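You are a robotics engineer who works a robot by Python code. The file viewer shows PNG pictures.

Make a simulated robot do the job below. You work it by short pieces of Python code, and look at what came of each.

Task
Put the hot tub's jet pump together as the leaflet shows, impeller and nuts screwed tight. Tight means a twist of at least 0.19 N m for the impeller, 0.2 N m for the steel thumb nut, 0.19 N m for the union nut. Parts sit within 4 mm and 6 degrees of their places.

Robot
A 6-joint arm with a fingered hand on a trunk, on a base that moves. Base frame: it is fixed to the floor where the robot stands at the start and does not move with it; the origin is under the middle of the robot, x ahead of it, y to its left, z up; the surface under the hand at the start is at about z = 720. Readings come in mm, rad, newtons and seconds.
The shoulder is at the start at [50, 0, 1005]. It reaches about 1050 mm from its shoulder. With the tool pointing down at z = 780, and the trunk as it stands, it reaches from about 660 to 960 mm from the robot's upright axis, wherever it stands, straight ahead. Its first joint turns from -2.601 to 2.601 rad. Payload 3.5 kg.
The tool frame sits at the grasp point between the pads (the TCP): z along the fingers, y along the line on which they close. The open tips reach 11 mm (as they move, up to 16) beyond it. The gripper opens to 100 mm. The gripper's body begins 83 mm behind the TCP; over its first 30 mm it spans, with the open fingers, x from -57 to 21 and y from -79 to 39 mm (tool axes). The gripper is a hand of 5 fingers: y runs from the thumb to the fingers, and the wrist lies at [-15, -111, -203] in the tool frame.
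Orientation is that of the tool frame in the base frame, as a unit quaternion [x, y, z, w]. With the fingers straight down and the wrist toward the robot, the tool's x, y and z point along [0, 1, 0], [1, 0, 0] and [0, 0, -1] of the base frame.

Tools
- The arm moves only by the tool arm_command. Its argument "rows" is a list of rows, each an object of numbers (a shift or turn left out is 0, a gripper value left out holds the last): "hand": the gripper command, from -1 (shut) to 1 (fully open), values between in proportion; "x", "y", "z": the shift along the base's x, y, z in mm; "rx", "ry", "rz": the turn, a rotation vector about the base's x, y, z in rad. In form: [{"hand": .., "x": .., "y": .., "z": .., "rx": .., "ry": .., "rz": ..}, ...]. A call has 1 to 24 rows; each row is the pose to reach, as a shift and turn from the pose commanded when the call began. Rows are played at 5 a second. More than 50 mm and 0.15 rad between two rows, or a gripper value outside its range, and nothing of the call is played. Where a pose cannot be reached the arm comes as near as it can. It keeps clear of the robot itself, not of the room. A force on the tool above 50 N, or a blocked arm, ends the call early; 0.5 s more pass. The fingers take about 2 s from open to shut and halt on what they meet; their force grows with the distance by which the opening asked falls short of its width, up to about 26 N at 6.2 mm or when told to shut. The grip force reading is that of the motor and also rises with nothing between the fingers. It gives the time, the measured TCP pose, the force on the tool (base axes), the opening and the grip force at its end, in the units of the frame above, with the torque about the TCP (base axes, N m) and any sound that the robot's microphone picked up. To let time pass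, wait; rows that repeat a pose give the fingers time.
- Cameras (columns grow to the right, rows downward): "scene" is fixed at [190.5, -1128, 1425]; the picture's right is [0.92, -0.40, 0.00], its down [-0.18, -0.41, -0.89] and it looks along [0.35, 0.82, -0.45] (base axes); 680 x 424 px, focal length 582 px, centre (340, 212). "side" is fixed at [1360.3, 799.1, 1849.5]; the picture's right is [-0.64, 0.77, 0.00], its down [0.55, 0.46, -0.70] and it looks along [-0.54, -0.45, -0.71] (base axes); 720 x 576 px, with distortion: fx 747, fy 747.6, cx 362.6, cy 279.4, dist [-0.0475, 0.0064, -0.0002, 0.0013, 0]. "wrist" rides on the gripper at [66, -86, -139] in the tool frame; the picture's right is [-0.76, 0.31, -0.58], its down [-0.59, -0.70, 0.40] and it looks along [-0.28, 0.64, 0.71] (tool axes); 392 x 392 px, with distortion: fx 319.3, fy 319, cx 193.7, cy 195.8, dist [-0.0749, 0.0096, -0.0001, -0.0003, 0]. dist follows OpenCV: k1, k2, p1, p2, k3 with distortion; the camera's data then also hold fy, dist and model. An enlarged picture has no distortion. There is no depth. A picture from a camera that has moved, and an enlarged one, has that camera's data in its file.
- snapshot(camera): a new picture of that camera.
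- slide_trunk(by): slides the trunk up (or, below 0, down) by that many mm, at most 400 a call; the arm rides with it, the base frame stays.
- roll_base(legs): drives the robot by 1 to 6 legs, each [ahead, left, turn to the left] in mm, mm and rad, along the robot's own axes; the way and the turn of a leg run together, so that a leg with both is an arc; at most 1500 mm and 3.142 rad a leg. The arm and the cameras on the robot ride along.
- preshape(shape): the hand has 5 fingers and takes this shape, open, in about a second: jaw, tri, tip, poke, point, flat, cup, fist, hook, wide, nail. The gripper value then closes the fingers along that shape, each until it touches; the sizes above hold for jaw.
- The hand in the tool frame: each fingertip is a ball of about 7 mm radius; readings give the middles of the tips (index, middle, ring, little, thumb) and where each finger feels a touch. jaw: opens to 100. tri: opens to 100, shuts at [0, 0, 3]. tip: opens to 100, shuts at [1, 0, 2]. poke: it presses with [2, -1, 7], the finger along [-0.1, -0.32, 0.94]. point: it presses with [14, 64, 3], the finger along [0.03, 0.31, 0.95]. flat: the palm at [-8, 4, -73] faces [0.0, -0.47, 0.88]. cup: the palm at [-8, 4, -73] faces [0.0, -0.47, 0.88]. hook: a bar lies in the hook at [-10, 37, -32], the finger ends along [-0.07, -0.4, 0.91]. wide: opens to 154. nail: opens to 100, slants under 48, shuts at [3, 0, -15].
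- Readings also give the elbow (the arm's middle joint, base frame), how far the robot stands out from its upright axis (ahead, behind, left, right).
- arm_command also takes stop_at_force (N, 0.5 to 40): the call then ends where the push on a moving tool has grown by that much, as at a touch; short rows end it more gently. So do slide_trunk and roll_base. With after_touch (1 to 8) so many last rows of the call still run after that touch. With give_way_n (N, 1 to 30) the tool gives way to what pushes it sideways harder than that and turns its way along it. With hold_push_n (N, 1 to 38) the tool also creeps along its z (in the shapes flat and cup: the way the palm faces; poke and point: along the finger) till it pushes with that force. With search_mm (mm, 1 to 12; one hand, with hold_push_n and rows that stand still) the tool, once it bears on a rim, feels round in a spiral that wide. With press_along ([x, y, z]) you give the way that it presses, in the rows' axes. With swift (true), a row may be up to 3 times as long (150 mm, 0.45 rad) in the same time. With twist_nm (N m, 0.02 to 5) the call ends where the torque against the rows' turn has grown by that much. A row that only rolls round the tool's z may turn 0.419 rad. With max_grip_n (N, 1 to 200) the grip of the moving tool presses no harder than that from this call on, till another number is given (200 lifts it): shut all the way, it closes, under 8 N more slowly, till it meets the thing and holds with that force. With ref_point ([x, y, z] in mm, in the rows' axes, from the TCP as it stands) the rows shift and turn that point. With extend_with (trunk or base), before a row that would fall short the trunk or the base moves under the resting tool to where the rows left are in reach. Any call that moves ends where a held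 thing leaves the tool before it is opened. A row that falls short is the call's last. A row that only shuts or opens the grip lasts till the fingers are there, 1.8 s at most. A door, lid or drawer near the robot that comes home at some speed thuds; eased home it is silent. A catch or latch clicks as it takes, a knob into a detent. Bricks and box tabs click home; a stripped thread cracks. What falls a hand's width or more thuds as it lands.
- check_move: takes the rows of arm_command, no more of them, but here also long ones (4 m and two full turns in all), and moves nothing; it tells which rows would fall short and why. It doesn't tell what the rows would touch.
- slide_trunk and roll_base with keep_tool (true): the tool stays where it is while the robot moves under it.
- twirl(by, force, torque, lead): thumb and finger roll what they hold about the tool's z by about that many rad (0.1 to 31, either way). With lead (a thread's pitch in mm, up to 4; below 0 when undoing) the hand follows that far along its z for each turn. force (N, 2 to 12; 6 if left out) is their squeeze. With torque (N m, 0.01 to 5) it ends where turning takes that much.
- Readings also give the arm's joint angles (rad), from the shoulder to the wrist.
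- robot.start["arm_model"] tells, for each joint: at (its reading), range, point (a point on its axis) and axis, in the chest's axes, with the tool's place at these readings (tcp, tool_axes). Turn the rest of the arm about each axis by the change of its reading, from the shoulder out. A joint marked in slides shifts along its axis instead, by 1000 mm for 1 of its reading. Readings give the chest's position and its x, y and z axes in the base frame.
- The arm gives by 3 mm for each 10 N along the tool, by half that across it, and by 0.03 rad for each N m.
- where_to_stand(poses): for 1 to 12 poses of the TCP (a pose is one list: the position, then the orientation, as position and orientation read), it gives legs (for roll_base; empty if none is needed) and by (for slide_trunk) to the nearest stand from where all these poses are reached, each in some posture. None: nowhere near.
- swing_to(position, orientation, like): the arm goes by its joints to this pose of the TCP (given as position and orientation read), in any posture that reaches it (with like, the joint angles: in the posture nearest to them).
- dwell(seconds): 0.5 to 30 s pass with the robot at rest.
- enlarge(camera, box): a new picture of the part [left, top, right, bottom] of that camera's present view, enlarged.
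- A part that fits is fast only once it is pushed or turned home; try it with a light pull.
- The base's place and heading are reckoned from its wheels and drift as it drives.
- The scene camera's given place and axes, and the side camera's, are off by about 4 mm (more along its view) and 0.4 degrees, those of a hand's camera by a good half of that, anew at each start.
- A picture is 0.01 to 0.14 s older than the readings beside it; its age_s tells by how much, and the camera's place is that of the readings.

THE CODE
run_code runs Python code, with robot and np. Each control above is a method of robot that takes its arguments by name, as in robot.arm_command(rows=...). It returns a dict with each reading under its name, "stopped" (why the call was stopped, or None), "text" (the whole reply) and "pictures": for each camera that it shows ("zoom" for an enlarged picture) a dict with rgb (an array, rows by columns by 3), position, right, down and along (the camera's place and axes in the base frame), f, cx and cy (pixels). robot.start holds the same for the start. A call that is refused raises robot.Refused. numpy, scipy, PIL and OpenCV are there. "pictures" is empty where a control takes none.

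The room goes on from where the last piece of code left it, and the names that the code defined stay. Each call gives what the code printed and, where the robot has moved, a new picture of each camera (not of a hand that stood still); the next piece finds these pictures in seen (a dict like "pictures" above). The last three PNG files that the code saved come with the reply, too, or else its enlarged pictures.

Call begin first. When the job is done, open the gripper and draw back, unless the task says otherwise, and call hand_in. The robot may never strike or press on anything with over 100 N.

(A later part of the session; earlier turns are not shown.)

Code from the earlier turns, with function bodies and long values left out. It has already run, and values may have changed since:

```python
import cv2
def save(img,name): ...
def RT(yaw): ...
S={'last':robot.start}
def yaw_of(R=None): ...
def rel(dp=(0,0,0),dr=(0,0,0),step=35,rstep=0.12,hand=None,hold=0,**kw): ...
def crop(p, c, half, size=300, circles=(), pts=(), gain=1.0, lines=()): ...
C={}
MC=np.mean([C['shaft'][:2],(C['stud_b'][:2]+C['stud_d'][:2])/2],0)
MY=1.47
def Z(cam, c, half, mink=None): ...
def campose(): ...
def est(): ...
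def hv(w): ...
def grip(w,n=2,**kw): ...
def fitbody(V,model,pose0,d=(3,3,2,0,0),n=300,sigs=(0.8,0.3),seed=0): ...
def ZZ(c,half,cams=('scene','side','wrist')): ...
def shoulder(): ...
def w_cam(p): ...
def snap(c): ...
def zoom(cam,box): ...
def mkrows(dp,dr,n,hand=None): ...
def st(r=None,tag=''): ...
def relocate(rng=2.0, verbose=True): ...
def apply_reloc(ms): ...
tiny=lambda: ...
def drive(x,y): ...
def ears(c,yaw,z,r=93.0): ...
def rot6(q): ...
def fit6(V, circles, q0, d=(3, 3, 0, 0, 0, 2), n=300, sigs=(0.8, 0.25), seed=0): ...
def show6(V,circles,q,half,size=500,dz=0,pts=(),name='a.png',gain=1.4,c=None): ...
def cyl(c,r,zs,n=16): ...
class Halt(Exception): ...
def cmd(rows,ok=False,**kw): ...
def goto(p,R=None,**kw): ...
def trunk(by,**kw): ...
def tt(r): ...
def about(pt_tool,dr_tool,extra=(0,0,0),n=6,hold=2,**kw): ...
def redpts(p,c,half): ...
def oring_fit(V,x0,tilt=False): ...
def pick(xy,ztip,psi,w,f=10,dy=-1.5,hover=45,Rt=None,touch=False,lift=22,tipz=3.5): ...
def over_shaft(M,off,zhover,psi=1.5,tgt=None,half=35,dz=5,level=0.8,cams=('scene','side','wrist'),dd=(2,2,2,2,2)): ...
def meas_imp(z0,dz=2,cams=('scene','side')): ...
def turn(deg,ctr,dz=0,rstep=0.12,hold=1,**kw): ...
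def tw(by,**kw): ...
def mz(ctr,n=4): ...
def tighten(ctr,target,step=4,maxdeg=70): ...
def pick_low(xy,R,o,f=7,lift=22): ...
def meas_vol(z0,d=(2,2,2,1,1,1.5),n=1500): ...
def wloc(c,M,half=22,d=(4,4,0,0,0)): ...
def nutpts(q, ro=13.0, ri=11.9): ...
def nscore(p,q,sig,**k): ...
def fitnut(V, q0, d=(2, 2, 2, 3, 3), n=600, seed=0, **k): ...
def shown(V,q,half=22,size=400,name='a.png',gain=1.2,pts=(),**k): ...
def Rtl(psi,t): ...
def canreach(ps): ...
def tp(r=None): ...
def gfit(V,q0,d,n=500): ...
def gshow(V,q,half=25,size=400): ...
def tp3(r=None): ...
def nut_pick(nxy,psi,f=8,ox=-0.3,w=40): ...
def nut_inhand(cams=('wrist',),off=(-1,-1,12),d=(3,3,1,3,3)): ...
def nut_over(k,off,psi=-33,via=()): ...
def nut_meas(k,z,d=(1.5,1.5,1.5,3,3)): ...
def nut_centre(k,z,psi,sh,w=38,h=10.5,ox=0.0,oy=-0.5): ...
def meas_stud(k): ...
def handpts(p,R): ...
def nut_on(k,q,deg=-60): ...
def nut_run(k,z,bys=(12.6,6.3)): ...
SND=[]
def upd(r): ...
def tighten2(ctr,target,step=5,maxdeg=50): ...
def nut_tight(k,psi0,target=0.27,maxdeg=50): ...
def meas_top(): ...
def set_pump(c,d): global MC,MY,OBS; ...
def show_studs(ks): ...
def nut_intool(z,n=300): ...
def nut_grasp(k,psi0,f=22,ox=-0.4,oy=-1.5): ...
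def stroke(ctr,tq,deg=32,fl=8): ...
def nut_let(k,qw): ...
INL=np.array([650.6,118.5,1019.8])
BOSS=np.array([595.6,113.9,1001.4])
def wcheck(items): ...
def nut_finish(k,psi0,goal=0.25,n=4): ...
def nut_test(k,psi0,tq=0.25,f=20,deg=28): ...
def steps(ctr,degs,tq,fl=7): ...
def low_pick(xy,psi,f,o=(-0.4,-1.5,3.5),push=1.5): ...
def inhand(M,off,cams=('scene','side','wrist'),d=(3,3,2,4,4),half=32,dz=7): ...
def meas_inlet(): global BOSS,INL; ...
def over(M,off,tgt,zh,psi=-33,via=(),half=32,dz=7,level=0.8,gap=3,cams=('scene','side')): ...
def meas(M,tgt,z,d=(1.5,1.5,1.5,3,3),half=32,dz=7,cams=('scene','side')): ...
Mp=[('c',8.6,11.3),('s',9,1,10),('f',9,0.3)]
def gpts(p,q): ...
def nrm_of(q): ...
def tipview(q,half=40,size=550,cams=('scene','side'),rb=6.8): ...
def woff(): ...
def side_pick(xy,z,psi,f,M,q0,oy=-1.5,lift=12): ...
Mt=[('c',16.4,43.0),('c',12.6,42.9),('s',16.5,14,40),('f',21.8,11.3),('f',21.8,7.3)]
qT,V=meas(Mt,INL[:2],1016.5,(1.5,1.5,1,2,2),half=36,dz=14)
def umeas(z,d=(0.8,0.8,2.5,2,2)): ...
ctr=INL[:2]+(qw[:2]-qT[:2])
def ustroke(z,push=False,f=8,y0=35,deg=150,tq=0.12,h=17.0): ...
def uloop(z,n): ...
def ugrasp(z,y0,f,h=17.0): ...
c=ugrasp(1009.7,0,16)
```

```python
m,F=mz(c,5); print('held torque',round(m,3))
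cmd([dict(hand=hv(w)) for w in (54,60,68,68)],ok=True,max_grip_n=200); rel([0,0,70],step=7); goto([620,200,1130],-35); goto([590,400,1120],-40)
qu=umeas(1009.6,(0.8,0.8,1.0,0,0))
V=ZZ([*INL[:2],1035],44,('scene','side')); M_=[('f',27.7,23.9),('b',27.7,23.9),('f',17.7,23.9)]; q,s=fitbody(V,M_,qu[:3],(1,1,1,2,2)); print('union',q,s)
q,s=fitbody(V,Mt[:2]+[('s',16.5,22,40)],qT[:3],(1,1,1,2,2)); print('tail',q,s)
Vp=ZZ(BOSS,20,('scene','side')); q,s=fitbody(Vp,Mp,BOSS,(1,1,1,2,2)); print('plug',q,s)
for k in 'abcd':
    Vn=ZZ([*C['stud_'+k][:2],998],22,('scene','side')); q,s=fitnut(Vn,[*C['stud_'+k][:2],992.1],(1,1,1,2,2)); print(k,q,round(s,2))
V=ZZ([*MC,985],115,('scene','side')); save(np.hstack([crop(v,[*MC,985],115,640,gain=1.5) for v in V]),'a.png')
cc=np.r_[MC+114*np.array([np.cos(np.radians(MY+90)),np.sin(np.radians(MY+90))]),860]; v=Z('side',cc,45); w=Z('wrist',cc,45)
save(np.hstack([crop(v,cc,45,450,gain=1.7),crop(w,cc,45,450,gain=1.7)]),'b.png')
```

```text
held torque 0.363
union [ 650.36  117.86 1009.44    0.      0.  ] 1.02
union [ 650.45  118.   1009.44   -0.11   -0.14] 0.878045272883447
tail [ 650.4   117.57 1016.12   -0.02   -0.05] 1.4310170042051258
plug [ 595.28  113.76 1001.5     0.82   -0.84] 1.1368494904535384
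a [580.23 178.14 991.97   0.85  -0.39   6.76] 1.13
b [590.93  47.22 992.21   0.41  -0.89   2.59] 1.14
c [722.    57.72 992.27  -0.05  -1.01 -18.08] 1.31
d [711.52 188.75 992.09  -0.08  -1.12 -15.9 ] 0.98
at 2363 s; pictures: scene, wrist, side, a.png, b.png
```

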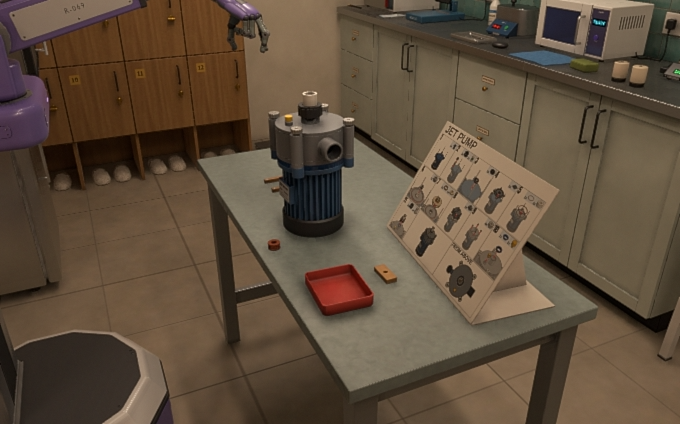

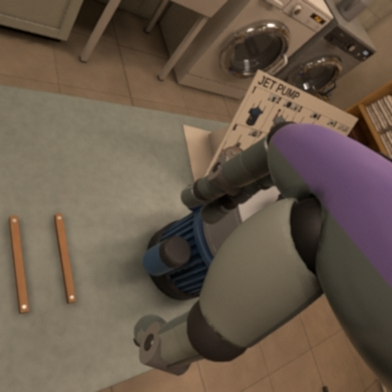

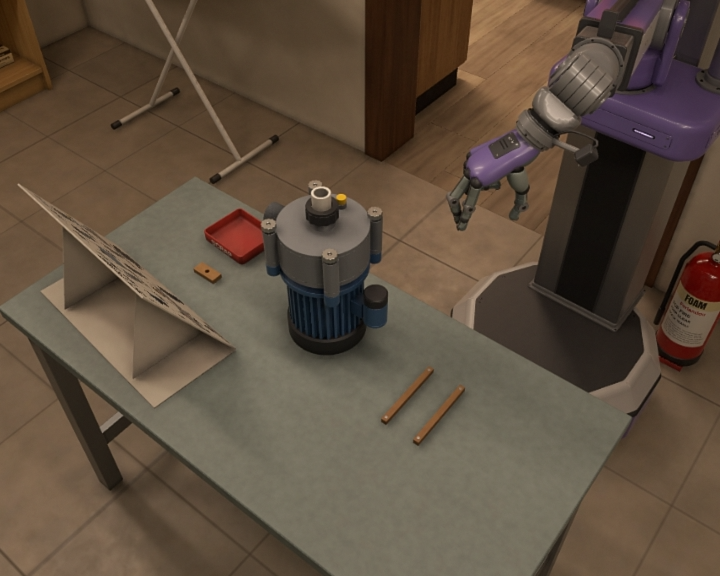

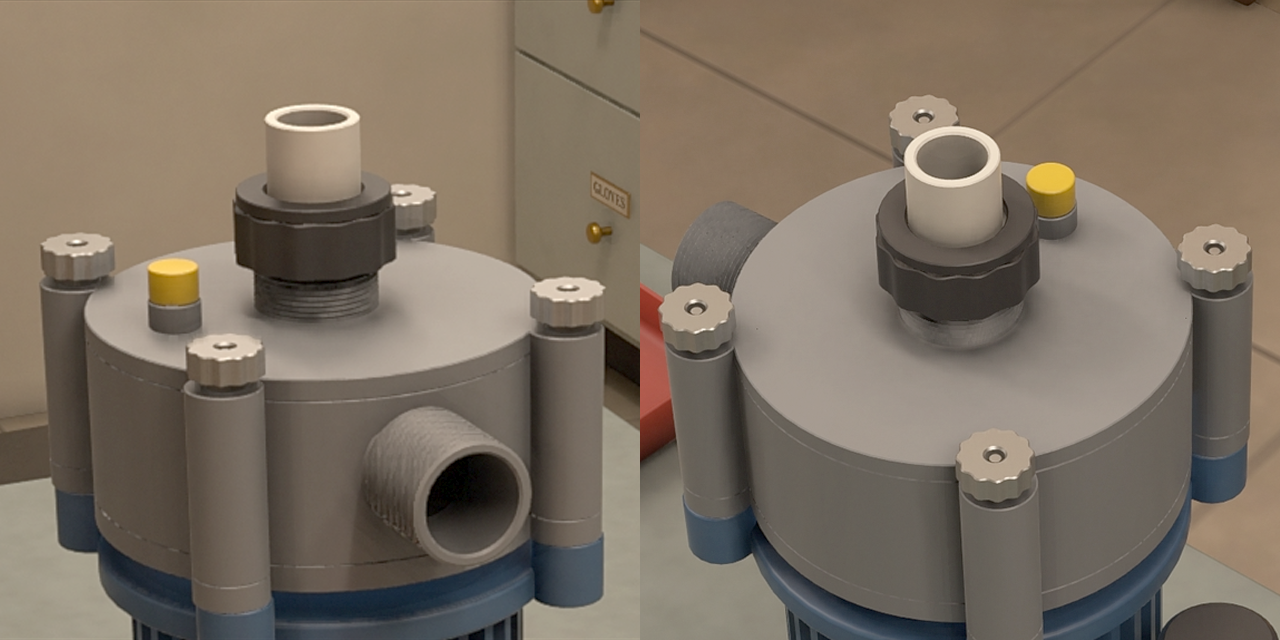

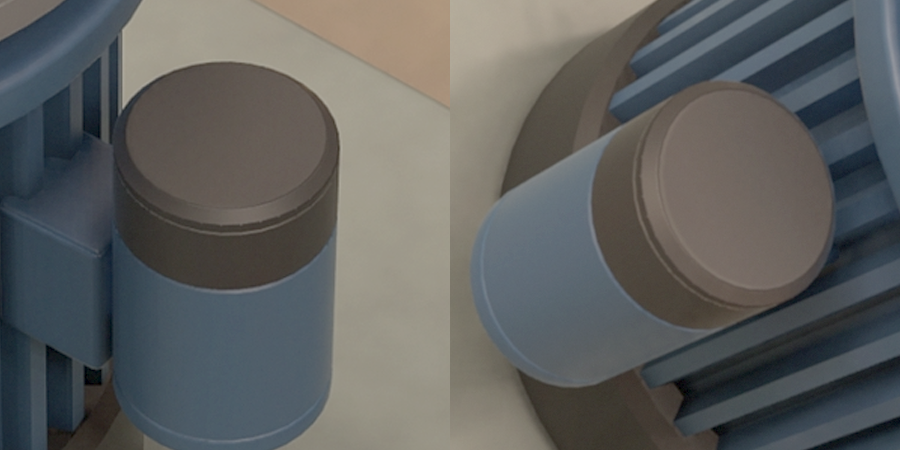

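```python
grip(100,max_grip_n=200); goto([560,480,1130],-40); st()
rows=[]
for cam,box in (('scene',(180,80,600,400)),('side',(0,140,640,500))):
    a=robot.start['pictures'][cam]['rgb']; b=snap(cam)['rgb']; l,t,r_,bt=box
    im=np.hstack([a[t:bt,l:r_],b[t:bt,l:r_]]); rows.append(cv2.resize(im,(1400,int(im.shape[0]*1400/im.shape[1])),interpolation=cv2.INTER_CUBIC))
save(np.vstack(rows),'a.png'); print(S['last']['stops so far'],SND)
```

```text
p [ 560.   479.2 1130.2] yaw -39.8 tilt [0.2 0.2] F [-0.1, 0.2, -0.5] M [0.01, 0.03, 0.0] w 100.2 g 0.1 
1, the hardest at 55 N [(2032.0, 'heard: snap')]
at 2366 s; pictures: scene, wrist, side, a.png
```

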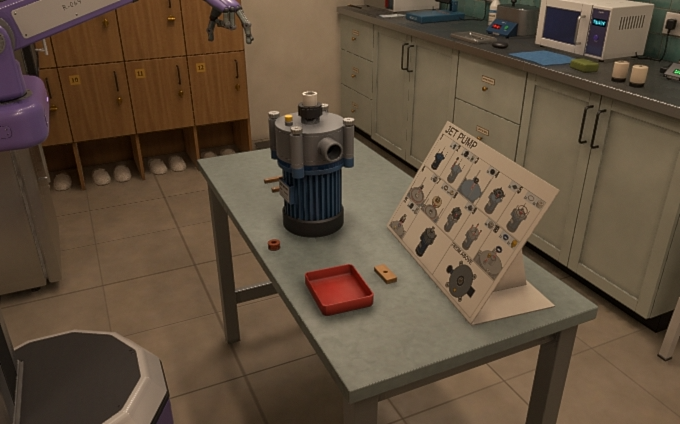

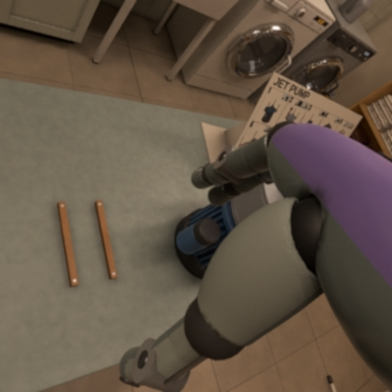

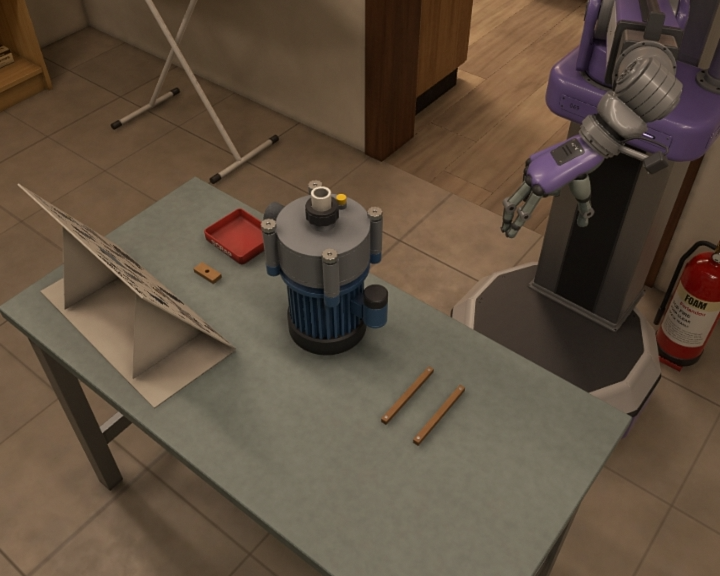

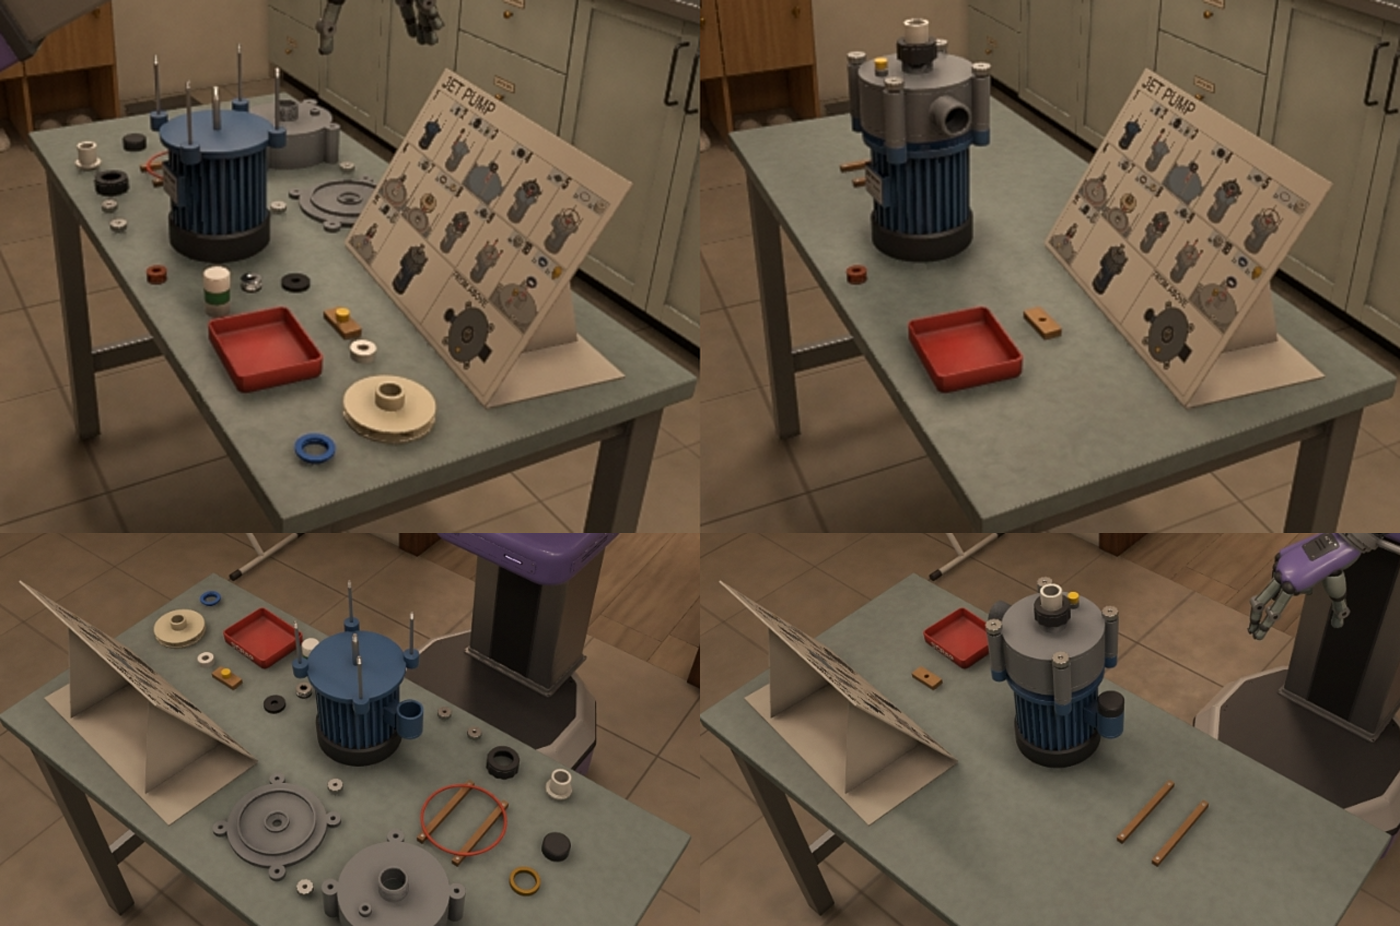

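Request:
hand_in()

```text
Handed in.
```

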